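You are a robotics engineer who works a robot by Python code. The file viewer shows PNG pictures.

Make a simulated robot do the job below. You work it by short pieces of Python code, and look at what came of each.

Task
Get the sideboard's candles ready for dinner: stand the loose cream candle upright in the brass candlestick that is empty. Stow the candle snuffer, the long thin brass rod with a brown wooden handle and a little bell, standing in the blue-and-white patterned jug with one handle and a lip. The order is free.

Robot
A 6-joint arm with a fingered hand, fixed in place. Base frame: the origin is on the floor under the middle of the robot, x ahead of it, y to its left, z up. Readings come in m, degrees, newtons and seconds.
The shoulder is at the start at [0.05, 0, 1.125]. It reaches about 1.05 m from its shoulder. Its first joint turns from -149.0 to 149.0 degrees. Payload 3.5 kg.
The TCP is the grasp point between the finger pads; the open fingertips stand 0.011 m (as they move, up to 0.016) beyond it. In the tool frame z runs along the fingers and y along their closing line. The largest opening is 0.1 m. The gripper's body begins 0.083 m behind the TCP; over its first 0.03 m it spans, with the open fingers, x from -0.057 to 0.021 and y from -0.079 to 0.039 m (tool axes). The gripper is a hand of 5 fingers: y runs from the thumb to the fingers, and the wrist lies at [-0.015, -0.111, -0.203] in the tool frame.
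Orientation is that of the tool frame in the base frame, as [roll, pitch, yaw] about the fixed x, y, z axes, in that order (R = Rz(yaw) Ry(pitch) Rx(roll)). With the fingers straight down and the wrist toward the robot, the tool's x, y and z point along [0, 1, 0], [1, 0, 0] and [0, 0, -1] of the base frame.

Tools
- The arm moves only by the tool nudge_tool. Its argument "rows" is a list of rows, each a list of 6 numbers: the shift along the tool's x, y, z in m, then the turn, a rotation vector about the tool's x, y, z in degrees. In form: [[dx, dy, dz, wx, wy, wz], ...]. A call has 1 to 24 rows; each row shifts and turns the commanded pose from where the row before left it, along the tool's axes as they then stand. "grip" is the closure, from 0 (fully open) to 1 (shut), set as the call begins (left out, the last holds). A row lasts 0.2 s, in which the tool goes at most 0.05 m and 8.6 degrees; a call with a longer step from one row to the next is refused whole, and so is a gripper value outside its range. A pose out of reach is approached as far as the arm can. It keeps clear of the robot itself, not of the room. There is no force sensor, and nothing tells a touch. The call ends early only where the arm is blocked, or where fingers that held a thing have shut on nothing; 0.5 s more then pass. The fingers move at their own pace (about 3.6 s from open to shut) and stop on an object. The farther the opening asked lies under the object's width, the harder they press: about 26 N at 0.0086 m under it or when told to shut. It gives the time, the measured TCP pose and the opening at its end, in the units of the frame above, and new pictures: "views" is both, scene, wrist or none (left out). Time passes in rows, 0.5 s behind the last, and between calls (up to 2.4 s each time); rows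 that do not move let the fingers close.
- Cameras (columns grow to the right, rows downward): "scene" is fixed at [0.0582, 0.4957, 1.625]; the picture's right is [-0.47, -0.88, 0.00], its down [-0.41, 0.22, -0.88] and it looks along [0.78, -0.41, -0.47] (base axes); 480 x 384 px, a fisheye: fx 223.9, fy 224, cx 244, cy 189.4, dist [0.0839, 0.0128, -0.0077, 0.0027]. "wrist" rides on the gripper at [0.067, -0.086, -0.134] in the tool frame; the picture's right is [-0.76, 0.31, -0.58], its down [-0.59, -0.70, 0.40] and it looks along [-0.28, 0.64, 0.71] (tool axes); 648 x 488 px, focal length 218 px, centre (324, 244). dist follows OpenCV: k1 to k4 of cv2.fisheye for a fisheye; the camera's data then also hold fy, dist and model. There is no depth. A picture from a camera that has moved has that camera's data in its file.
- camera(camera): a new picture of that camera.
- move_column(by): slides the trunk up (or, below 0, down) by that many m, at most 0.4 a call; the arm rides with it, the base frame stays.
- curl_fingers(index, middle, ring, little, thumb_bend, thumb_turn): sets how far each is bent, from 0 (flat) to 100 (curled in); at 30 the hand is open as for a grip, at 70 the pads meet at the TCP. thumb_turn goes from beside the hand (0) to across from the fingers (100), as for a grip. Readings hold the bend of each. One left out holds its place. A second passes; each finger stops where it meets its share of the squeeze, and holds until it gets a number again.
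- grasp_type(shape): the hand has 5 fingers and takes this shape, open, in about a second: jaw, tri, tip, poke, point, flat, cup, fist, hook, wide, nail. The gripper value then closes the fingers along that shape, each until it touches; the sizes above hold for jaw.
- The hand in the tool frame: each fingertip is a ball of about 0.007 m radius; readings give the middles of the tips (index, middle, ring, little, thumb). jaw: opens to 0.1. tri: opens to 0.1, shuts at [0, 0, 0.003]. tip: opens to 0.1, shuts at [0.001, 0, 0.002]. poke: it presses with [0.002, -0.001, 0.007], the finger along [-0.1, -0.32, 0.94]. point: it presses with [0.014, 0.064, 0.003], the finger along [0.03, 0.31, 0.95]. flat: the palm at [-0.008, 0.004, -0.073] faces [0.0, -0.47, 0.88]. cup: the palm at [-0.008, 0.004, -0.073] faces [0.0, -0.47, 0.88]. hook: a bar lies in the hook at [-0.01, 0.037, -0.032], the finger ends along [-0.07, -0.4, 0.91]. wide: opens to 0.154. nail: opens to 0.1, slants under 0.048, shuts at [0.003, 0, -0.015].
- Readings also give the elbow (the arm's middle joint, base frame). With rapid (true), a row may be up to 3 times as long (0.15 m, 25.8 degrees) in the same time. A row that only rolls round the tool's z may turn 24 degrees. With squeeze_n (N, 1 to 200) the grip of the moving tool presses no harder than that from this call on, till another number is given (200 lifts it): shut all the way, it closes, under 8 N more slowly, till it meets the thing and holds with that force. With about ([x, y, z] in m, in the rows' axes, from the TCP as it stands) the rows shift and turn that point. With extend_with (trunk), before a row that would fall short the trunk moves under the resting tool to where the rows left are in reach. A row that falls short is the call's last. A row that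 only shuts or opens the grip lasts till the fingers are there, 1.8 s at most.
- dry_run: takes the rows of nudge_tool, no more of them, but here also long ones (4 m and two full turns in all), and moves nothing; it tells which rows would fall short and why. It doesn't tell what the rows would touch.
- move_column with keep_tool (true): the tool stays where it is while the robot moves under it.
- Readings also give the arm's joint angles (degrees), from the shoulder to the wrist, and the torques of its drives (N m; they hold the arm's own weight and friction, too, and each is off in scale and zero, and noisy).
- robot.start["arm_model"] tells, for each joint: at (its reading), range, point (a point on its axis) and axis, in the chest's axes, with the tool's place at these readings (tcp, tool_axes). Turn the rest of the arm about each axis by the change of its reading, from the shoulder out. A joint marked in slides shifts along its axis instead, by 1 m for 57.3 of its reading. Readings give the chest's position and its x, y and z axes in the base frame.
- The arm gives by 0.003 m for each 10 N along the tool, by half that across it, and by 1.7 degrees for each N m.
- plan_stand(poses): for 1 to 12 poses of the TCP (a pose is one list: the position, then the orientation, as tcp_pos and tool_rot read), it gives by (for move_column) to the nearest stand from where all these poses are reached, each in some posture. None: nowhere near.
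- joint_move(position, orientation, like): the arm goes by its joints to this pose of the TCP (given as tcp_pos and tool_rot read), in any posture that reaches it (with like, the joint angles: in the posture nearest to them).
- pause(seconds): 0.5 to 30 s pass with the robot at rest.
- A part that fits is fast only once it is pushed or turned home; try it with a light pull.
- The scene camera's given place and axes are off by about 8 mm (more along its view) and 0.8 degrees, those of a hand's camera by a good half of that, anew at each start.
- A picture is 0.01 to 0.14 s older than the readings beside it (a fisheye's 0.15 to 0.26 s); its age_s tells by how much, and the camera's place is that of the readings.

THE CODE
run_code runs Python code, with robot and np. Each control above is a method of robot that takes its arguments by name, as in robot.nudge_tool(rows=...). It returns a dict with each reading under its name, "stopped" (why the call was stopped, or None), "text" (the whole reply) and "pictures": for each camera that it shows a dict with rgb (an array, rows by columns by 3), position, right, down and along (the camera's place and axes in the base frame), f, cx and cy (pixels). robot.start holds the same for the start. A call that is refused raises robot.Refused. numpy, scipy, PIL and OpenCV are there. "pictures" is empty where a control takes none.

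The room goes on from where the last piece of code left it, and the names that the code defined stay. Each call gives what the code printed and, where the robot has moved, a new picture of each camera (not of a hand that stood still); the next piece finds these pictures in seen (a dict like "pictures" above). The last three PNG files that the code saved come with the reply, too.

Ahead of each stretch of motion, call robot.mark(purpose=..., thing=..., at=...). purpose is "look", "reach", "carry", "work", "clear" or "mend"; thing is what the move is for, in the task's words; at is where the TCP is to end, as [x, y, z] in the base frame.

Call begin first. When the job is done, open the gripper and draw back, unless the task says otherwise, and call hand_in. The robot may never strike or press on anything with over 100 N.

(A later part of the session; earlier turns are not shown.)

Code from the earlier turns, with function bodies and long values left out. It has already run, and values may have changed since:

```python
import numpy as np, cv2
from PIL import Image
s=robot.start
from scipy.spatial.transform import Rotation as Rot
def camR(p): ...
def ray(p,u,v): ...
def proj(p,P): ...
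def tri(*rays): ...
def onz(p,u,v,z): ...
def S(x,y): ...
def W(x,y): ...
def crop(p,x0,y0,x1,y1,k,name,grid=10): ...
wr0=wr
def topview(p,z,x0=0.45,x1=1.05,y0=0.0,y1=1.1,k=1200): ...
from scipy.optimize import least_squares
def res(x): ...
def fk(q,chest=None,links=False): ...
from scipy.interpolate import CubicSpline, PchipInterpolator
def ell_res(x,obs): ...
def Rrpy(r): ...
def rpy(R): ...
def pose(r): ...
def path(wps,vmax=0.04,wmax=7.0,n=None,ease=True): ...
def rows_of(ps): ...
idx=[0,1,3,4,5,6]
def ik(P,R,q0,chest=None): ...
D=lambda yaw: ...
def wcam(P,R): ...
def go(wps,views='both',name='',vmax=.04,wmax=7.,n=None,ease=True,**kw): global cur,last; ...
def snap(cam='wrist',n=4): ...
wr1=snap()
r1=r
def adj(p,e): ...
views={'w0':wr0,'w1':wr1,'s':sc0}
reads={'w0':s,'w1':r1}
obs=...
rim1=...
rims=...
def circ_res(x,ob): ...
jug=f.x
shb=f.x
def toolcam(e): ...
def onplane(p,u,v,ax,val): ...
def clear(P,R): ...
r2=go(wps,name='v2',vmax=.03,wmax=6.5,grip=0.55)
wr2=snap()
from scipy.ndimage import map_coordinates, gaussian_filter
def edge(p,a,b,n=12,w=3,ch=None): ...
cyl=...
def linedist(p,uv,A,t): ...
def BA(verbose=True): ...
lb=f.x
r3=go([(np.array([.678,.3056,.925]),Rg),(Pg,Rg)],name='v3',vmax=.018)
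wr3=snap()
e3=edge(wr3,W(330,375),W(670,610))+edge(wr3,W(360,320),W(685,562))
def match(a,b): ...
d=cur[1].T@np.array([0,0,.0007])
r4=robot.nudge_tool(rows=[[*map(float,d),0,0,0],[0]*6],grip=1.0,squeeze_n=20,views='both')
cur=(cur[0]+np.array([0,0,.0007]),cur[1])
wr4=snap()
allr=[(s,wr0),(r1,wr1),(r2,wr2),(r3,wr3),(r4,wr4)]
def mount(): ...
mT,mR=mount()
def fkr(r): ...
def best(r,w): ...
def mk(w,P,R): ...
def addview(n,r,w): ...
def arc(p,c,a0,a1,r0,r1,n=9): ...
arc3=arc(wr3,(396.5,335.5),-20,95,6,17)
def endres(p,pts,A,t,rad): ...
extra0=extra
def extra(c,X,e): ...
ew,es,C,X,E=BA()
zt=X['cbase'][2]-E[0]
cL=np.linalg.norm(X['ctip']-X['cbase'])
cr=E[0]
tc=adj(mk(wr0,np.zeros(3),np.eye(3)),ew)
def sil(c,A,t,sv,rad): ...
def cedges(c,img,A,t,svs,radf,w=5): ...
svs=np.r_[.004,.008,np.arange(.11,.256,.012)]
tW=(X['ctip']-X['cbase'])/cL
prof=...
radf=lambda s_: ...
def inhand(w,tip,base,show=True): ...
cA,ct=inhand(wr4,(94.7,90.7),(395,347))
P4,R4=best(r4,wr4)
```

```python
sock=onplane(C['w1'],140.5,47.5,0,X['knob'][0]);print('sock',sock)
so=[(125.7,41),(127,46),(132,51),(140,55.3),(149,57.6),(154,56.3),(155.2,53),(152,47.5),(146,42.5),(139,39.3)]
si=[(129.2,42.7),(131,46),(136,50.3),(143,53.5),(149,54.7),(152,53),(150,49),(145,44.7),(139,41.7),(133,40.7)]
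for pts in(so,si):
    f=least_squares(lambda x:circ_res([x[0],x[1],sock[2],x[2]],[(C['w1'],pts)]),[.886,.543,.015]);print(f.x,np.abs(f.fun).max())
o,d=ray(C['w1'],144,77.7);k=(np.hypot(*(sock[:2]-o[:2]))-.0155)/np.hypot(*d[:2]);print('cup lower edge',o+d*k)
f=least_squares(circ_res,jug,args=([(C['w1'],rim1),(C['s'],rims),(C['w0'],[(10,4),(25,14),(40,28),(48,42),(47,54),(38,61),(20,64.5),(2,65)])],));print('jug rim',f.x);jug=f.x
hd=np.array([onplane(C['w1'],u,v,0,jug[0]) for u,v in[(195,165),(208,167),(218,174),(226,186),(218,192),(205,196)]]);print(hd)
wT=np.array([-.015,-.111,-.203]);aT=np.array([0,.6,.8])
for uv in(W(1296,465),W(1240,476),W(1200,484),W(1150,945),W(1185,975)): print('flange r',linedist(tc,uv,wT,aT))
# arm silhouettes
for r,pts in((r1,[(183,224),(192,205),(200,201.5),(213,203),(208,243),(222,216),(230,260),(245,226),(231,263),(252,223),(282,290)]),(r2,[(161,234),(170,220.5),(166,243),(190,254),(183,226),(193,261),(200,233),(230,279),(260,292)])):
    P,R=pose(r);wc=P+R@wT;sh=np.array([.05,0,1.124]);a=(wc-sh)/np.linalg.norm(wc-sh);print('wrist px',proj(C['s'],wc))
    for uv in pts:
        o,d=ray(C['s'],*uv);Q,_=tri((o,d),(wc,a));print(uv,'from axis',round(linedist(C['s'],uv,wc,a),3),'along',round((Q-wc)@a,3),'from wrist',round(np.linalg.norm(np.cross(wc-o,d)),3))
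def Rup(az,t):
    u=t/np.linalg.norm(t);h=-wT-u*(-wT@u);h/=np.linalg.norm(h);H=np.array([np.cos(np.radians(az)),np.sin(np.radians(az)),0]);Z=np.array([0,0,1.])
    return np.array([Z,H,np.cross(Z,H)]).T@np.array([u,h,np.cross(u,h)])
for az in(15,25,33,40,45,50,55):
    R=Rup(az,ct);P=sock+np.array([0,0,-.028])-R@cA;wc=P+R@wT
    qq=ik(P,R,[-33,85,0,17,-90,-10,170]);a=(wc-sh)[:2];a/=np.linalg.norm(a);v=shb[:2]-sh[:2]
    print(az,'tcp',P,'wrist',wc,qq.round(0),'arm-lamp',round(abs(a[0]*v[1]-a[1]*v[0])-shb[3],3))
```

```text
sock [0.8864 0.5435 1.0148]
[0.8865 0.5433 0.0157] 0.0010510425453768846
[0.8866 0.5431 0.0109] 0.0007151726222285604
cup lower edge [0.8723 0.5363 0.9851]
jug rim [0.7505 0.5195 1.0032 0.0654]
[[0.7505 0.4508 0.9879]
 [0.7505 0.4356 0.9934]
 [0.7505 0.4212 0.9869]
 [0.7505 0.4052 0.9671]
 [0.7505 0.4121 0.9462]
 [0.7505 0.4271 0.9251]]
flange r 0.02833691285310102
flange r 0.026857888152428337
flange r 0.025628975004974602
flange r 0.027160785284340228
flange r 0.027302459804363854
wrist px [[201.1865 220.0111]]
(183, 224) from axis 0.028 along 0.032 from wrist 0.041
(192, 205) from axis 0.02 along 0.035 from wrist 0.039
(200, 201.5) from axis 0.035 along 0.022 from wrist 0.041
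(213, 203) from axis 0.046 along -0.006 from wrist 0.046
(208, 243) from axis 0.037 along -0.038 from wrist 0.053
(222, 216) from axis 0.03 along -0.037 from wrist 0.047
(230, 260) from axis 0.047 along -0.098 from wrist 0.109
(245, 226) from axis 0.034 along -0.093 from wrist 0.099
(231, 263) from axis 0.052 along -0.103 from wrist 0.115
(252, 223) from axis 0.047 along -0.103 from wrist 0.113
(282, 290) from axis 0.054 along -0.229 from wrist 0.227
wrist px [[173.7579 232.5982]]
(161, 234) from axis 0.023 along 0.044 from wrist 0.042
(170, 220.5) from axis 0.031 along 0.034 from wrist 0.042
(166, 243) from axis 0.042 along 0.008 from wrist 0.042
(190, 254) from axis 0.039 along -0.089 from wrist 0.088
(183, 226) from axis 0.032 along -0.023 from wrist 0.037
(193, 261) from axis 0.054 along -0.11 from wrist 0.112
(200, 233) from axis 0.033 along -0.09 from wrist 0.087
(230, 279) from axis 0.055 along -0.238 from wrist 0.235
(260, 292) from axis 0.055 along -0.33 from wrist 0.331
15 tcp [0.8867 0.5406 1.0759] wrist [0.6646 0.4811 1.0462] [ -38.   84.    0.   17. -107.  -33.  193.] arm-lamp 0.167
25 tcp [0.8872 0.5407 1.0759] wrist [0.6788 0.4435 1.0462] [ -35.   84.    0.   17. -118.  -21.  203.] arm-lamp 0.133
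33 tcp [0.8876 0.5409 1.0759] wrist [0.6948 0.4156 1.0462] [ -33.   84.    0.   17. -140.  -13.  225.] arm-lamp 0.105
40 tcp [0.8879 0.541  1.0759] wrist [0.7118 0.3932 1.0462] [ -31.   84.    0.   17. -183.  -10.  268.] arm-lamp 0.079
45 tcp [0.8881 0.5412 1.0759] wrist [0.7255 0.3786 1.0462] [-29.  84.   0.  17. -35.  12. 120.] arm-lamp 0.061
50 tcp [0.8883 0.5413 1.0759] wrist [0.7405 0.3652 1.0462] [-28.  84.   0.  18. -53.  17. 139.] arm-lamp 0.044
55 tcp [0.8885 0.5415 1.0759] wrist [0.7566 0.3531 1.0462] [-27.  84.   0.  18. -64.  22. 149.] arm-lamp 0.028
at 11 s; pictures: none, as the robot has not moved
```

```python
hand=[((.006,.013,.004),.008),((.008,.027,-.034),.01),((.011,.022,-.082),.015),((-.011,.03,-.035),.01),((-.01,.026,-.082),.014),((-.028,.024,-.082),.014),((-.046,.015,-.088),.013),
 ((-.043,.01,-.012),.008),((-.045,.025,-.045),.01),((-.04,-.015,-.105),.018),((-.035,-.04,-.125),.02),((0,-.017,.003),.01),((0,-.04,-.045),.013),((0,-.045,-.08),.02),
 ((.07,-.093,-.142),.028),((-.015,-.111,-.203),.046),((-.015,-.075,-.155),.029),((-.015,-.055,-.128),.029)]
pot=np.array([.75,.735]) 
def sdf(Xs):
    o={}
    d=Xs-lb[:3];k=np.linalg.norm(d/np.array([lb[3],lb[3],.12]),axis=1);o['lampbase']=np.linalg.norm(d,axis=1)*(1-1/k)
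    o['handle']=np.linalg.norm(hd[None]-Xs[:,None],axis=2).min(1)-.007
    rr=np.hypot(*(Xs[:,:2]-shb[:2]).T)-np.interp(Xs[:,2],[1.127,1.315],[.138,.114]);o['shade']=np.hypot(np.maximum(rr,0),np.maximum(0,np.maximum(1.125-Xs[:,2],Xs[:,2]-1.315)))
    cylf=lambda c,r_,z:np.hypot(np.maximum(0,np.hypot(*(Xs[:,:2]-c[:2]).T)-r_),np.maximum(0,Xs[:,2]-z))
    o['jug']=np.minimum(cylf(jug,jug[3],jug[2]),cylf(jug,.075,.96));o['stick']=cylf(sock,.016,sock[2]);o['wall']=.95-Xs[:,0];o['table']=Xs[:,2]-zt
    return o
def clear(P,R,held=()):
    out={}
    for nm,B in(('hand',hand),('held',list(held))):
        if not B: continue
        o=sdf(P+np.array([c for c,_ in B])@R.T);rr=np.array([r_ for _,r_ in B]);o={k:float((v-rr).min()) for k,v in o.items()}
        out[nm]=[(k,round(o[k],3)) for k in sorted(o,key=o.get)[:2]]
    return out
heldc=lambda:[(cA+ct*s_,.011) for s_ in np.linspace(.005,cL,14)]
ch=np.array(r4['chest position'])
q0=ik(*cur,r4['joint angles'],ch)
Rf=Rup(43,ct);Pf=sock+np.array([-.012,-.012,.045])-Rf@cA
qf=ik(Pf,Rf,[-29,88,0,17,-35,10,120],ch);print(q0,qf)
Ra=Rot.from_euler('z',5,degrees=True).as_matrix()@cur[1];Pa=cur[0]+np.array([-.002,.009,.04])
qa=ik(Pa,Ra,q0,ch);print(qa)
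qb=np.array([-35,95.5,0,15.3,-30,-96,116]);qc=np.array([-33,96,0,16,-32,-55,118]);qd=np.array([-31,92,0,16.5,qf[4],-15,qf[6]])
Q=np.array([q0,qa,qb,qc,qd,qf]);tk=[0,3,8,14,20,24]
qs=PchipInterpolator(tk,Q)(np.arange(25));pp=[fk(q_,ch) for q_ in qs];pp=[(P,Rot.from_matrix(R).as_matrix()) for P,R in pp]
for q_,(P,R) in zip(qs,pp): print(P.round(3),q_[5].round(),(P+R@(cA+ct*cL)).round(3),clear(P,R,heldc()))
rw=np.array(rows_of(pp));print(np.linalg.norm(rw[:,:3],axis=1).max(),np.linalg.norm(rw[:,3:],axis=1).max())
print(robot.dry_run(rows=rw.tolist())['text'])
```

```text
[ -34.3308   87.8868    0.       15.2273  -32.9514 -108.6739  119.1728] [-29.4819  89.5931   0.      15.7763 -45.5777   6.8006 131.2048]
[ -35.321    90.9687    0.       14.872   -34.7146 -109.0006  113.8402]
[0.681 0.305 0.897] -109.0 [0.866 0.287 0.893] {'hand': [('table', 0.0), ('lampbase', 0.01)], 'held': [('table', -0.001), ('lampbase', 0.029)]}
[0.679 0.308 0.912] -109.0 [0.864 0.298 0.907] {'hand': [('table', 0.014), ('lampbase', 0.015)], 'held': [('table', 0.012), ('lampbase', 0.029)]}
[0.678 0.311 0.925] -109.0 [0.863 0.307 0.92 ] {'hand': [('lampbase', 0.019), ('table', 0.028)], 'held': [('table', 0.025), ('lampbase', 0.03)]}
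[0.679 0.314 0.937] -109.0 [0.864 0.312 0.933] {'hand': [('lampbase', 0.02), ('table', 0.04)], 'held': [('lampbase', 0.03), ('table', 0.039)]}
[0.684 0.318 0.949] -108.0 [0.87  0.318 0.949] {'hand': [('lampbase', 0.021), ('table', 0.052)], 'held': [('lampbase', 0.033), ('table', 0.052)]}
[0.693 0.328 0.96 ] -106.0 [0.879 0.33  0.967] {'hand': [('lampbase', 0.025), ('table', 0.064)], 'held': [('lampbase', 0.042), ('handle', 0.057)]}
[0.705 0.34  0.971] -103.0 [0.89  0.346 0.985] {'hand': [('lampbase', 0.032), ('handle', 0.05)], 'held': [('handle', 0.044), ('wall', 0.049)]}
[0.719 0.353 0.98 ] -100.0 [0.903 0.361 1.004] {'hand': [('handle', 0.033), ('lampbase', 0.04)], 'held': [('handle', 0.034), ('wall', 0.036)]}
[0.734 0.363 0.986] -96.0 [0.916 0.375 1.02 ] {'hand': [('handle', 0.02), ('lampbase', 0.045)], 'held': [('wall', 0.023), ('handle', 0.026)]}
[0.752 0.373 0.991] -91.0 [0.931 0.389 1.038] {'hand': [('handle', 0.012), ('shade', 0.048)], 'held': [('wall', 0.008), ('handle', 0.019)]}
[0.775 0.386 0.999] -85.0 [0.949 0.407 1.062] {'hand': [('handle', 0.014), ('jug', 0.043)], 'held': [('wall', -0.01), ('handle', 0.013)]}
[0.801 0.4   1.011] -78.0 [0.966 0.427 1.092] {'hand': [('handle', 0.029), ('jug', 0.038)], 'held': [('wall', -0.027), ('handle', 0.002)]}
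[0.826 0.416 1.027] -70.0 [0.979 0.446 1.126] {'hand': [('handle', 0.04), ('jug', 0.043)], 'held': [('wall', -0.04), ('handle', -0.003)]}
[0.848 0.431 1.045] -62.0 [0.988 0.464 1.162] {'hand': [('jug', 0.057), ('shade', 0.058)], 'held': [('wall', -0.049), ('handle', 0.016)]}
[0.866 0.445 1.064] -55.0 [0.992 0.478 1.196] {'hand': [('shade', 0.063), ('wall', 0.063)], 'held': [('wall', -0.053), ('jug', 0.027)]}
[0.881 0.456 1.082] -48.0 [0.992 0.488 1.227] {'hand': [('wall', 0.048), ('shade', 0.069)], 'held': [('wall', -0.053), ('jug', 0.034)]}
[0.894 0.465 1.097] -41.0 [0.989 0.495 1.253] {'hand': [('wall', 0.034), ('shade', 0.07)], 'held': [('wall', -0.05), ('jug', 0.046)]}
[0.905 0.475 1.109] -34.0 [0.983 0.501 1.275] {'hand': [('wall', 0.024), ('shade', 0.065)], 'held': [('wall', -0.044), ('stick', 0.054)]}
[0.911 0.485 1.118] -28.0 [0.974 0.509 1.291] {'hand': [('wall', 0.018), ('shade', 0.06)], 'held': [('wall', -0.035), ('stick', 0.044)]}
[0.912 0.496 1.124] -21.0 [0.961 0.517 1.302] {'hand': [('wall', 0.016), ('shade', 0.055)], 'held': [('wall', -0.022), ('stick', 0.036)]}
[0.91  0.507 1.13 ] -15.0 [0.947 0.526 1.31 ] {'hand': [('wall', 0.018), ('shade', 0.05)], 'held': [('wall', -0.008), ('stick', 0.03)]}
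[0.905 0.516 1.135] -9.0 [0.931 0.531 1.318] {'hand': [('wall', 0.023), ('shade', 0.044)], 'held': [('wall', 0.008), ('stick', 0.029)]}
[0.897 0.523 1.14 ] -4.0 [0.914 0.534 1.325] {'hand': [('wall', 0.031), ('shade', 0.037)], 'held': [('wall', 0.025), ('stick', 0.031)]}
[0.887 0.527 1.145] 2.0 [0.894 0.534 1.33 ] {'hand': [('shade', 0.03), ('wall', 0.037)], 'held': [('stick', 0.035), ('wall', 0.045)]}
[0.876 0.529 1.149] 7.0 [0.874 0.531 1.334] {'hand': [('shade', 0.024), ('wall', 0.046)], 'held': [('stick', 0.039), ('wall', 0.065)]}
0.033209614130768936 7.691664553977366
every row is in reach
fingertips at the last pose, as now bent (base frame): [[0.887, 0.529, 1.157], [0.888, 0.529, 1.139], [0.888, 0.526, 1.123], [0.884, 0.515, 1.107], [0.86, 0.538, 1.148]]
at 11 s; pictures: scene, wrist
```

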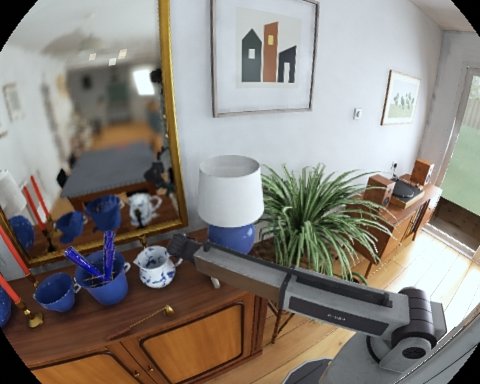

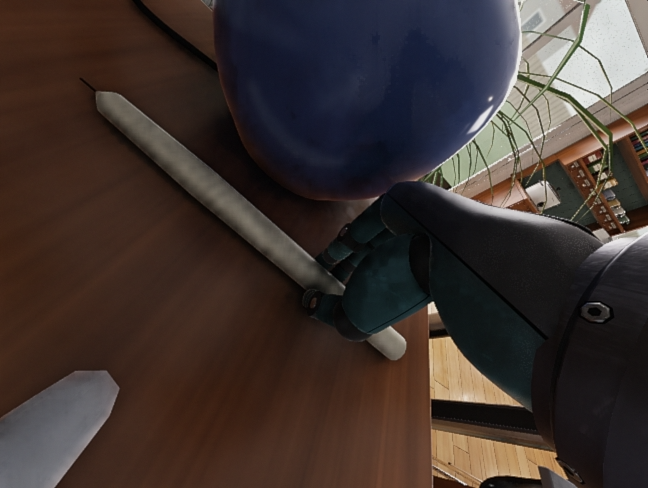

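```python
Rf=Rup(41,ct);Pf=sock+np.array([-.022,-.022,.04])-Rf@cA
qf=ik(Pf,Rf,[-29,88,0,17,-35,10,120],ch);print(qf)
tk=[0,3,8,13,18,24];ta=np.arange(25.);ta[1]=.6;ta[2]=1.7;ta[-2]=23.5;ta[-3]=22.6;ta[-4]=21.5;ta[-5]=20.3
HB=hand+heldc();Bc=np.array([c for c,_ in HB]);Br=np.array([r_ for _,r_ in HB])
def mkq(x):
    V=np.zeros((3,7));V[:,idx]=x.reshape(3,6);return PchipInterpolator(tk,np.vstack([q0,qa,V,qf]))(ta)
def cost(x):
    qs=mkq(x);r=[];pp=[fk(q_,ch) for q_ in qs]
    for i,(P,R) in enumerate(pp):
        o=sdf(P+Bc@R.T);r+=[8*max(0,.045-(v-Br).min()) for v in o.values()];r.append(.05*max(0,-111-qs[i,5]))
    Ps=np.array([p[0] for p in pp]);r+=list(np.diff(Ps,axis=0).ravel())+list(4*np.diff(Ps,2,axis=0).ravel())+list(.006*np.diff(qs,axis=0).ravel())+list(.01*np.diff(qs,2,axis=0).ravel())+list(.02*np.diff(qs[:,4]))
    return np.array(r)
f=least_squares(cost,np.array([[-36,98,14,-30,-98,114],[-34,100,12,-30,-65,114],[-31,96,13,-30,-30,114]]).ravel(),max_nfev=25)
qs=mkq(f.x);pp=[fk(q_,ch) for q_ in qs];pp=[(P,Rot.from_matrix(R).as_matrix()) for P,R in pp]
for q_,(P,R) in zip(qs,pp): print(P.round(3),q_[4:].round(),(P+R@(cA+ct*cL)).round(3),clear(P,R,heldc()))
rw=np.array(rows_of(pp));print(np.linalg.norm(rw[:,:3],axis=1).max(),np.linalg.norm(rw[:,3:],axis=1).max())
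print(robot.dry_run(rows=rw.tolist())['text'])
```

```text
[-29.7949  89.1961   0.      14.8942 -26.3019   5.7482 111.8392]
[0.681 0.305 0.897] [ -33. -109.  119.] [0.866 0.287 0.893] {'hand': [('table', 0.0), ('lampbase', 0.01)], 'held': [('table', -0.001), ('lampbase', 0.029)]}
[0.682 0.306 0.905] [ -33. -109.  118.] [0.867 0.292 0.901] {'hand': [('table', 0.008), ('lampbase', 0.011)], 'held': [('table', 0.007), ('lampbase', 0.028)]}
[0.682 0.308 0.92 ] [ -34. -109.  116.] [0.867 0.301 0.916] {'hand': [('lampbase', 0.015), ('table', 0.023)], 'held': [('table', 0.021), ('lampbase', 0.027)]}
[0.679 0.314 0.937] [ -35. -109.  114.] [0.864 0.312 0.933] {'hand': [('lampbase', 0.02), ('table', 0.04)], 'held': [('lampbase', 0.03), ('table', 0.039)]}
[0.671 0.318 0.949] [ -35. -107.  113.] [0.856 0.325 0.95 ] {'hand': [('lampbase', 0.027), ('table', 0.053)], 'held': [('lampbase', 0.035), ('table', 0.052)]}
[0.658 0.322 0.961] [ -35. -103.  112.] [0.842 0.341 0.972] {'hand': [('lampbase', 0.038), ('table', 0.065)], 'held': [('lampbase', 0.044), ('handle', 0.054)]}
[0.645 0.327 0.972] [-34. -97. 111.] [0.825 0.361 0.999] {'hand': [('lampbase', 0.051), ('shade', 0.063)], 'held': [('handle', 0.043), ('lampbase', 0.058)]}
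[0.638 0.335 0.985] [-34. -91. 110.] [0.812 0.383 1.029] {'hand': [('shade', 0.058), ('lampbase', 0.063)], 'held': [('handle', 0.042), ('table', 0.069)]}
[0.644 0.349 0.999] [-34. -85. 109.] [0.81  0.406 1.059] {'hand': [('shade', 0.052), ('lampbase', 0.072)], 'held': [('handle', 0.044), ('jug', 0.064)]}
[0.658 0.366 1.016] [-33. -80. 108.] [0.816 0.431 1.089] {'hand': [('shade', 0.045), ('lampbase', 0.078)], 'held': [('handle', 0.051), ('jug', 0.062)]}
[0.672 0.385 1.034] [-33. -74. 107.] [0.82  0.457 1.122] {'hand': [('shade', 0.044), ('handle', 0.075)], 'held': [('handle', 0.061), ('jug', 0.065)]}
[0.685 0.405 1.054] [-32. -69. 106.] [0.82  0.482 1.156] {'hand': [('shade', 0.046), ('jug', 0.069)], 'held': [('jug', 0.069), ('handle', 0.072)]}
[0.697 0.424 1.074] [-32. -63. 105.] [0.818 0.504 1.189] {'hand': [('shade', 0.052), ('jug', 0.071)], 'held': [('jug', 0.07), ('handle', 0.079)]}
[0.706 0.442 1.091] [-31. -57. 105.] [0.815 0.523 1.218] {'hand': [('shade', 0.059), ('jug', 0.08)], 'held': [('jug', 0.066), ('handle', 0.08)]}
[0.717 0.46  1.106] [-31. -51. 105.] [0.813 0.539 1.243] {'hand': [('shade', 0.07), ('jug', 0.078)], 'held': [('jug', 0.056), ('handle', 0.075)]}
[0.729 0.478 1.118] [-31. -46. 105.] [0.813 0.552 1.266] {'hand': [('shade', 0.078), ('jug', 0.08)], 'held': [('jug', 0.045), ('handle', 0.067)]}
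[0.741 0.494 1.13 ] [-30. -40. 106.] [0.813 0.564 1.286] {'hand': [('jug', 0.087), ('shade', 0.088)], 'held': [('jug', 0.044), ('handle', 0.066)]}
[0.754 0.51  1.14 ] [-30. -34. 107.] [0.815 0.573 1.304] {'hand': [('jug', 0.095), ('shade', 0.099)], 'held': [('jug', 0.051), ('handle', 0.07)]}
[0.766 0.524 1.15 ] [-30. -28. 107.] [0.815 0.58  1.32 ] {'hand': [('jug', 0.103), ('shade', 0.11)], 'held': [('jug', 0.058), ('handle', 0.081)]}
[0.778 0.534 1.158] [-29. -23. 108.] [0.816 0.582 1.333] {'hand': [('jug', 0.11), ('shade', 0.114)], 'held': [('jug', 0.064), ('handle', 0.093)]}
[0.797 0.54  1.163] [-29. -15. 109.] [0.823 0.577 1.342] {'hand': [('shade', 0.097), ('jug', 0.113)], 'held': [('jug', 0.066), ('stick', 0.1)]}
[0.817 0.54  1.161] [-28.  -8. 110.] [0.833 0.566 1.344] {'hand': [('shade', 0.077), ('wall', 0.109)], 'held': [('jug', 0.064), ('stick', 0.079)]}
[0.838 0.533 1.156] [-27.  -2. 111.] [0.846 0.549 1.34 ] {'hand': [('shade', 0.054), ('wall', 0.087)], 'held': [('stick', 0.059), ('jug', 0.06)]}
[0.856 0.525 1.149] [-27.   3. 111.] [0.858 0.532 1.334] {'hand': [('shade', 0.034), ('wall', 0.068)], 'held': [('stick', 0.044), ('jug', 0.061)]}
[0.866 0.519 1.144] [-26.   6. 112.] [0.864 0.521 1.329] {'hand': [('shade', 0.025), ('wall', 0.057)], 'held': [('stick', 0.036), ('jug', 0.063)]}
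0.030865342280196332 7.662236736710736
every row is in reach
fingertips at the last pose, as now bent (base frame): [[0.877, 0.518, 1.152], [0.878, 0.519, 1.134], [0.878, 0.515, 1.118], [0.873, 0.504, 1.102], [0.851, 0.528, 1.143]]
at 11 s; pictures: scene, wrist
```

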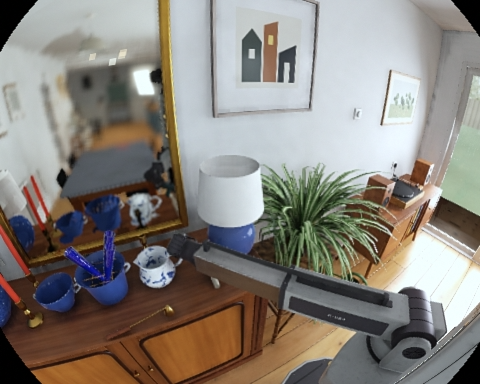

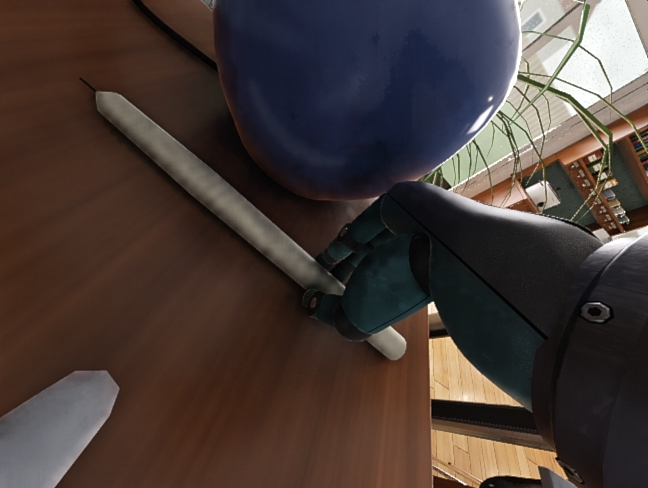

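```python
def run(ps,views='both',**kw):
    global cur,last
    r=robot.nudge_tool(rows=rows_of([cur]+list(ps)),views=views,**kw);last=r;cur=ps[-1];P,R=pose(r)
    print('stopped',r['stopped'],'t',r['t'],'pos',P,'err',P-cur[0],'rot err',np.degrees(Rot.from_matrix(R@cur[1].T).as_rotvec()).round(2),'open',r['opening'])
    print('q',r['joint angles'],'tq',r['joint torques'],'chest',r['chest position']);print('bend',r['bend'],'tips',r['fingertips']);return r
robot.mark(purpose='carry',thing='loose cream candle',at=[.888,.541,1.076])
r5=run(pp[1:6]);wr5=snap()
def findtip(w,guess):
    T=cv2.cvtColor(wr4['rgb'][79:112,84:116],cv2.COLOR_RGB2GRAY);g=cv2.cvtColor(w['rgb'],cv2.COLOR_RGB2GRAY)
    m=cv2.matchTemplate(g[:220,:250],T,cv2.TM_CCOEFF_NORMED);_,v,_,l=cv2.minMaxLoc(m);return (l[0]+10.7,l[1]+11.7),v
print(findtip(wr5,None))
crop(wr5,40,55,160,145,9,'a.png',5);crop(wr5,250,200,420,380,6,'b.png');
```

```text
stopped None t 12.6 pos [0.6562 0.3206 0.9604] err [-0.0015 -0.001  -0.0003] rot err [-0.22  0.05  0.11] open 0.0115
q [-37.0, 93.4, 0.0, 12.3, -34.6, -103.4, 111.8] tq [0.56, 17.96, -0.86, 2.1, -0.67, -0.02, 0.02] chest [-0.0007, 0.0016, 1.1243]
bend [65.0, 67.0, 70.0, 70.0, 62.0, 100.0] tips [[0.0045, 0.0128, 0.0036], [-0.0125, 0.0116, 0.0037], [-0.0286, 0.0089, -0.0004], [-0.0429, 0.0081, -0.0115], [0.0021, -0.017, 0.003]]
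((116.7, 97.7), 0.9616650342941284)
at 13 s; pictures: scene, wrist, a.png, b.png
```

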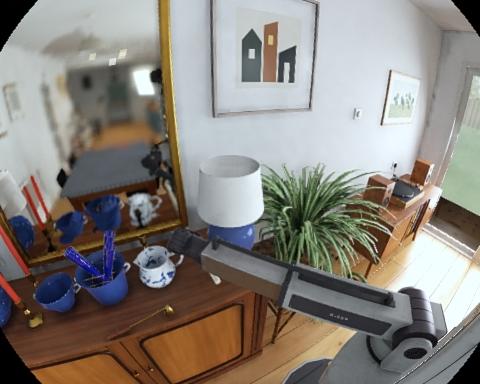

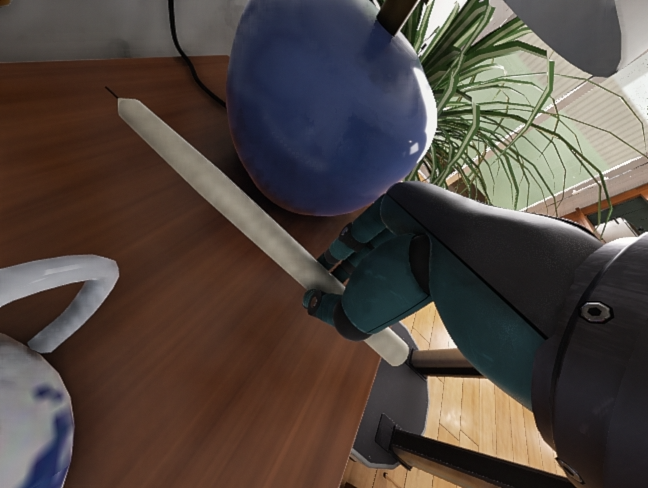

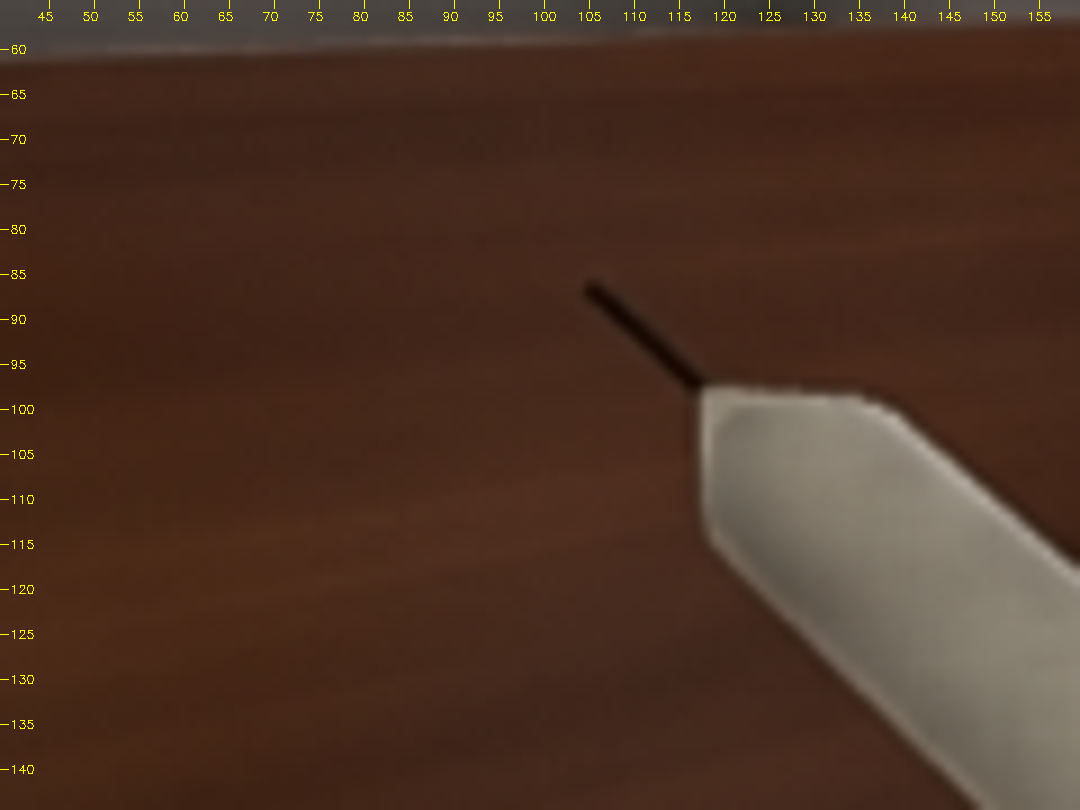

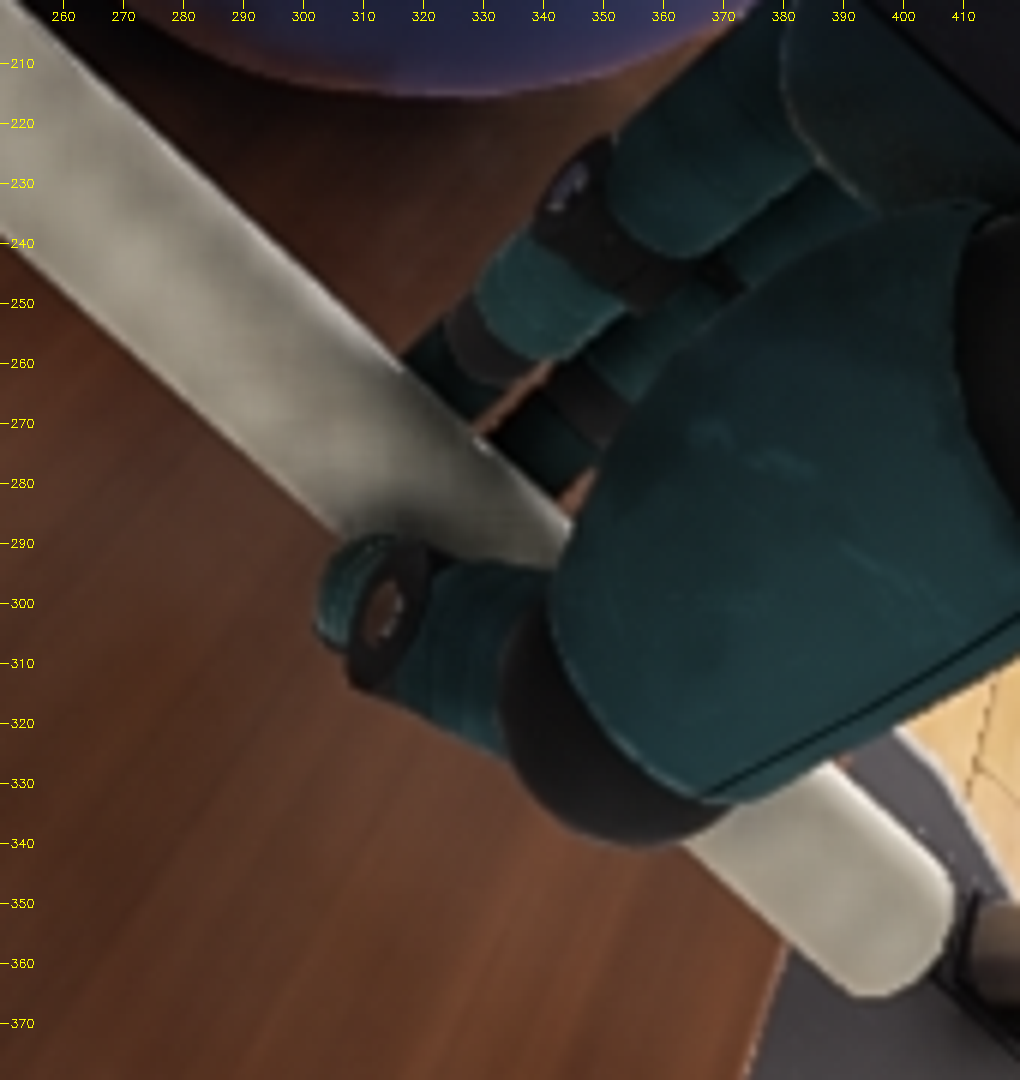

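```python
print(findtip(r5['pictures']['wrist'],None),findtip(seen['wrist'],None))
wr5=snap();print(findtip(wr5,None))
cA,ct=inhand(wr5,(117.2,97.7),(397,353))
P5,R5=best(r5,wr5);print(P5+R5@cA,P5+R5@(cA+ct*cL))
for P,R in pp[5:]: print(P.round(3),(P+R@(cA+ct*cL)).round(3),clear(P,R,heldc()))
for az in(36,39,42,45):
    R=Rup(az,ct);P=sock+np.array([0,0,-.028])-R@cA;wc=P+R@wT
    print(az,P,wc,ik(P,R,[-30,85,0,17,0,10,90],ch).round(1),clear(P,R),{k:round(float((v-Br[:len(hand)]).min()),3) for k,v in sdf(P+Bc[:len(hand)]@R.T).items()})
```

```text
((116.7, 97.7), 0.9619653224945068) ((116.7, 97.7), 0.9619150161743164)
((116.7, 97.7), 0.9613285064697266)
base [-0.0887 -0.0168 -0.002 ] dir [0.9851 0.1665 0.0437] at x=0 [ 0.     -0.0019  0.0019] cost 2.3 sd [0.0009 0.0004 0.0008 0.0041 0.0057]
[0.5663 0.3197 0.9556] [0.8405 0.3297 0.9657]
[0.658 0.322 0.961] [0.842 0.33  0.966] {'hand': [('lampbase', 0.038), ('table', 0.065)], 'held': [('lampbase', 0.038), ('handle', 0.061)]}
[0.645 0.327 0.972] [0.827 0.35  0.992] {'hand': [('lampbase', 0.051), ('shade', 0.063)], 'held': [('handle', 0.048), ('lampbase', 0.052)]}
[0.638 0.335 0.985] [0.815 0.373 1.022] {'hand': [('shade', 0.058), ('lampbase', 0.063)], 'held': [('handle', 0.043), ('lampbase', 0.07)]}
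[0.644 0.349 0.999] [0.815 0.396 1.051] {'hand': [('shade', 0.052), ('lampbase', 0.072)], 'held': [('handle', 0.043), ('jug', 0.068)]}
[0.658 0.366 1.016] [0.822 0.422 1.081] {'hand': [('shade', 0.045), ('lampbase', 0.078)], 'held': [('handle', 0.049), ('jug', 0.063)]}
[0.672 0.385 1.034] [0.826 0.449 1.114] {'hand': [('shade', 0.044), ('handle', 0.075)], 'held': [('handle', 0.059), ('jug', 0.064)]}
[0.685 0.405 1.054] [0.828 0.475 1.148] {'hand': [('shade', 0.046), ('jug', 0.069)], 'held': [('jug', 0.068), ('handle', 0.071)]}
[0.697 0.424 1.074] [0.827 0.498 1.182] {'hand': [('shade', 0.052), ('jug', 0.071)], 'held': [('jug', 0.07), ('handle', 0.079)]}
[0.706 0.442 1.091] [0.824 0.518 1.211] {'hand': [('shade', 0.059), ('jug', 0.08)], 'held': [('jug', 0.067), ('handle', 0.082)]}
[0.717 0.46  1.106] [0.823 0.534 1.237] {'hand': [('shade', 0.07), ('jug', 0.078)], 'held': [('jug', 0.059), ('handle', 0.079)]}
[0.729 0.478 1.118] [0.823 0.549 1.26 ] {'hand': [('shade', 0.078), ('jug', 0.08)], 'held': [('jug', 0.047), ('handle', 0.071)]}
[0.741 0.494 1.13 ] [0.825 0.561 1.28 ] {'hand': [('jug', 0.087), ('shade', 0.088)], 'held': [('jug', 0.045), ('handle', 0.069)]}
[0.754 0.51  1.14 ] [0.826 0.571 1.298] {'hand': [('jug', 0.095), ('shade', 0.099)], 'held': [('jug', 0.052), ('handle', 0.073)]}
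[0.766 0.524 1.15 ] [0.827 0.578 1.315] {'hand': [('jug', 0.103), ('shade', 0.11)], 'held': [('jug', 0.059), ('handle', 0.082)]}
[0.778 0.534 1.158] [0.828 0.582 1.329] {'hand': [('jug', 0.11), ('shade', 0.114)], 'held': [('jug', 0.064), ('handle', 0.093)]}
[0.797 0.54  1.163] [0.835 0.578 1.339] {'hand': [('shade', 0.097), ('jug', 0.113)], 'held': [('jug', 0.066), ('stick', 0.104)]}
[0.817 0.54  1.161] [0.846 0.566 1.341] {'hand': [('shade', 0.077), ('wall', 0.109)], 'held': [('jug', 0.063), ('stick', 0.082)]}
[0.838 0.533 1.156] [0.858 0.55  1.338] {'hand': [('shade', 0.054), ('wall', 0.087)], 'held': [('jug', 0.058), ('stick', 0.061)]}
[0.856 0.525 1.149] [0.87  0.534 1.332] {'hand': [('shade', 0.034), ('wall', 0.068)], 'held': [('stick', 0.045), ('jug', 0.058)]}
[0.866 0.519 1.144] [0.877 0.523 1.328] {'hand': [('shade', 0.025), ('wall', 0.057)], 'held': [('stick', 0.037), ('jug', 0.06)]}
36 [0.8872 0.541  1.077 ] [0.7028 0.407  1.0349] [-31.9  83.3   0.   16.8  18.2  15.2  65.5] {'hand': [('handle', 0.014), ('stick', 0.014)]} {'lampbase': 0.096, 'handle': 0.014, 'shade': 0.092, 'jug': 0.016, 'stick': 0.014, 'wall': 0.04, 'table': 0.105}
39 [0.8874 0.541  1.077 ] [0.7102 0.3976 1.0349] [-31.   83.3   0.   16.9   3.4  14.4  80.4] {'hand': [('stick', 0.014), ('handle', 0.014)]} {'lampbase': 0.085, 'handle': 0.014, 'shade': 0.084, 'jug': 0.019, 'stick': 0.014, 'wall': 0.037, 'table': 0.105}
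42 [0.8875 0.5411 1.077 ] [0.7181 0.3885 1.0349] [-30.2  83.4   0.   17.  -11.9  14.7  95.7] {'hand': [('handle', 0.014), ('stick', 0.014)]} {'lampbase': 0.075, 'handle': 0.014, 'shade': 0.077, 'jug': 0.022, 'stick': 0.014, 'wall': 0.035, 'table': 0.105}
45 [0.8876 0.5411 1.077 ] [0.7264 0.3799 1.0349] [-29.3  83.4   0.   17.2 -25.7  15.9 109.5] {'hand': [('stick', 0.014), ('handle', 0.015)]} {'lampbase': 0.065, 'handle': 0.015, 'shade': 0.07, 'jug': 0.026, 'stick': 0.014, 'wall': 0.033, 'table': 0.105}
at 13 s; pictures: none, as the robot has not moved
```

```python
robot.mark(purpose='carry',thing='loose cream candle',at=[.888,.541,1.077])
r6=run(pp[6:22]);wr6=snap();sc6=snap('scene')
print(findtip(wr6,None))
Image.fromarray(wr6['rgb']).resize((1296,976),Image.LANCZOS).save('a.png')
crop(sc6,80,140,270,310,7,'b.png');crop(wr6,80,60,180,140,9,'c.png',5);
```

```text
stopped None t 16.3 pos [0.8168 0.5399 1.1603] err [-0.0005  0.0004 -0.0009] rot err [-0.16 -0.05 -0.02] open 0.0098
q [-33.8, 93.5, 0.0, 13.0, -27.1, -8.5, 108.7] tq [0.25, 20.01, -0.99, 2.58, -0.02, 1.28, -0.05] chest [-0.0005, 0.0017, 1.1243]
bend [66.0, 66.0, 68.0, 70.0, 62.0, 100.0] tips [[0.0059, 0.0117, 0.0023], [-0.0106, 0.011, 0.0046], [-0.0265, 0.0101, -0.0008], [-0.0429, 0.0081, -0.0115], [0.0, -0.0175, 0.003]]
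((91.7, 92.7), 0.801768958568573)
at 16 s; pictures: scene, wrist, a.png, b.png, c.png
```

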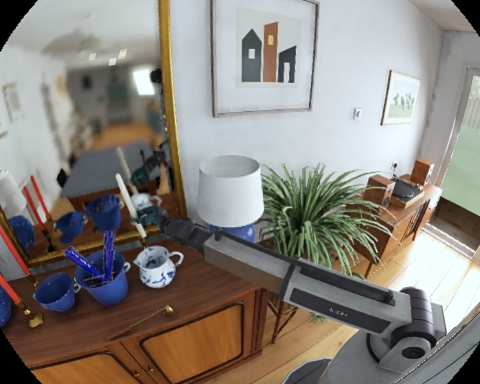

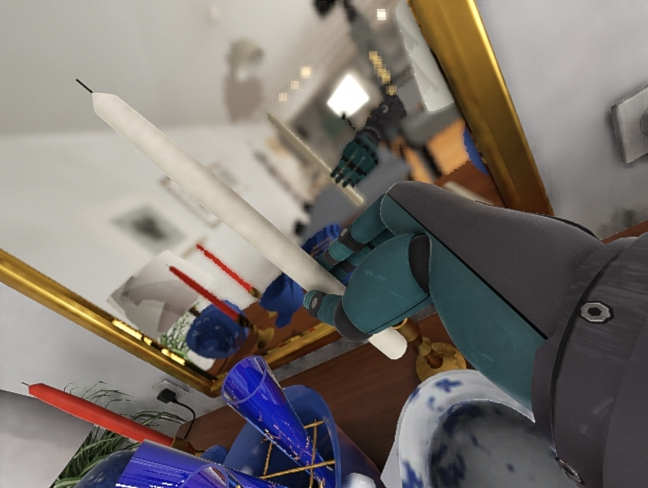

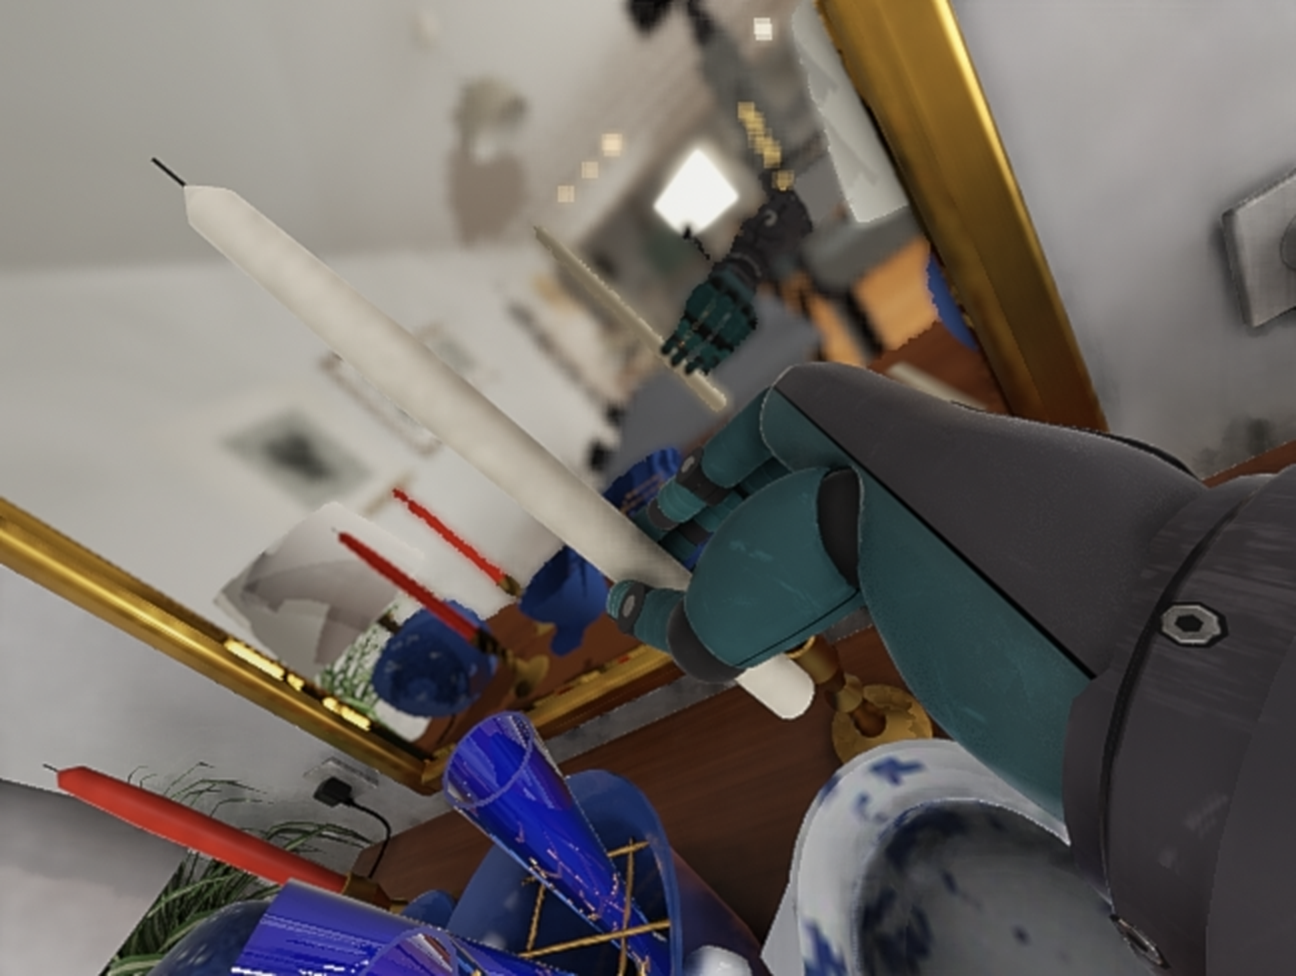

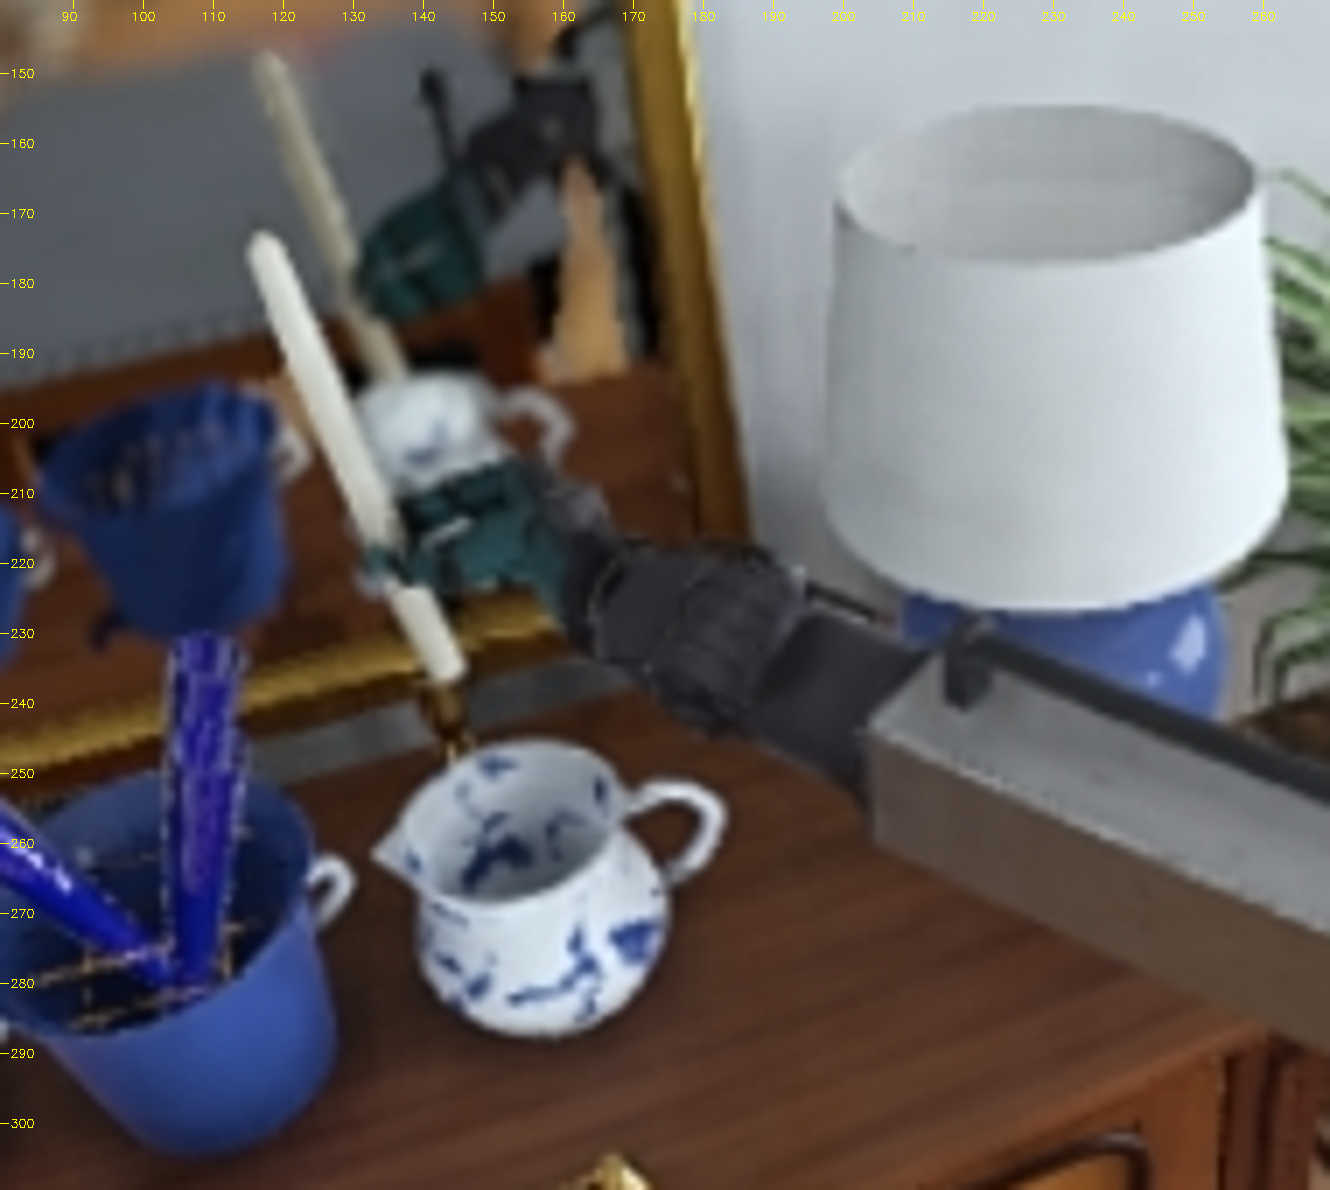

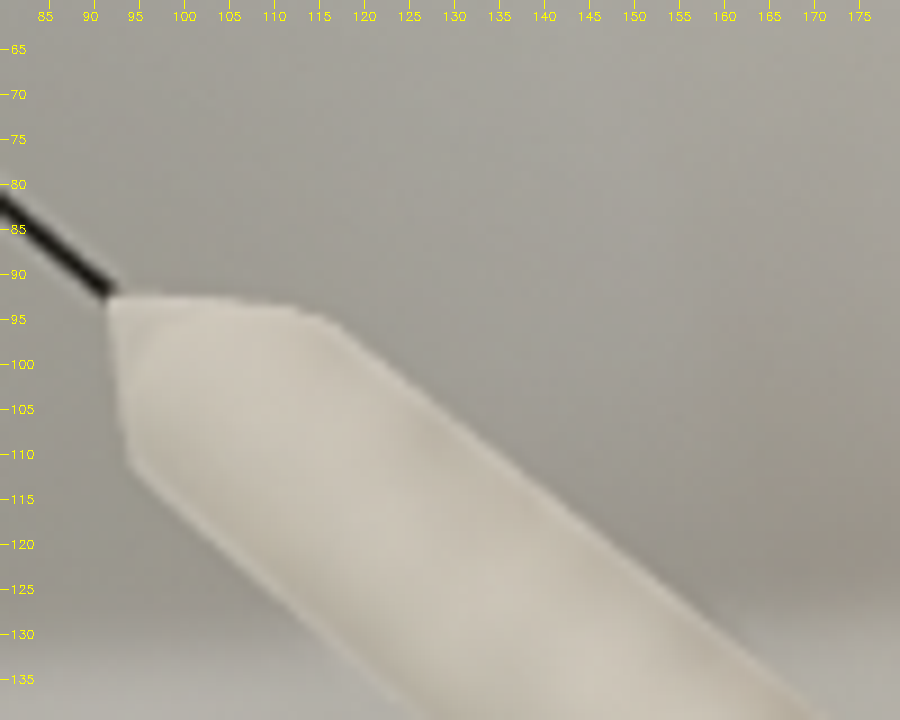

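```python
cA,ct=inhand(wr6,(91.9,92.5),(395,347))
addview('w6',r6,wr6);c6=adj(views['w6'],ew);P6,R6=best(r6,wr6)
print('scene px of candle',proj(C['s'],[P6+R6@cA,P6+R6@(cA+ct*cL)]))
def circle(c,r_,n=40): a=np.linspace(0,2*np.pi,n);return np.array(c)+r_*np.stack([np.cos(a),np.sin(a),0*a],1)
def overlay(w,c,box,k,name,curves,gamma=.7):
    w2=dict(w);w2['rgb']=(255*(w['rgb']/255.)**gamma).astype(np.uint8)
    a=crop(w2,*box,k,name,5 if k>=9 else 10)
    for cu in curves:
        for u,v in proj(c,cu): cv2.circle(a,(int((u-box[0]+.5)*k),int((v-box[1]+.5)*k)),1,(0,255,0),-1)
    Image.fromarray(a).save(name)
overlay(wr6,c6,(375,305,480,390),12,'a.png',[circle(sock,.0157),circle([sock[0],sock[1],zt+.004],.037),circle(X['knob'],.012)])
```

```text
base [-0.0868 -0.012  -0.001 ] dir [0.9937 0.1077 0.0294] at x=0 [ 0.     -0.0026  0.0015] cost 45.9 sd [0.0013 0.0007 0.0012 0.006  0.0089]
scene px of candle [[144.0475 234.645 ]
 [116.0754 170.967 ]]
at 16 s; pictures: a.png
```

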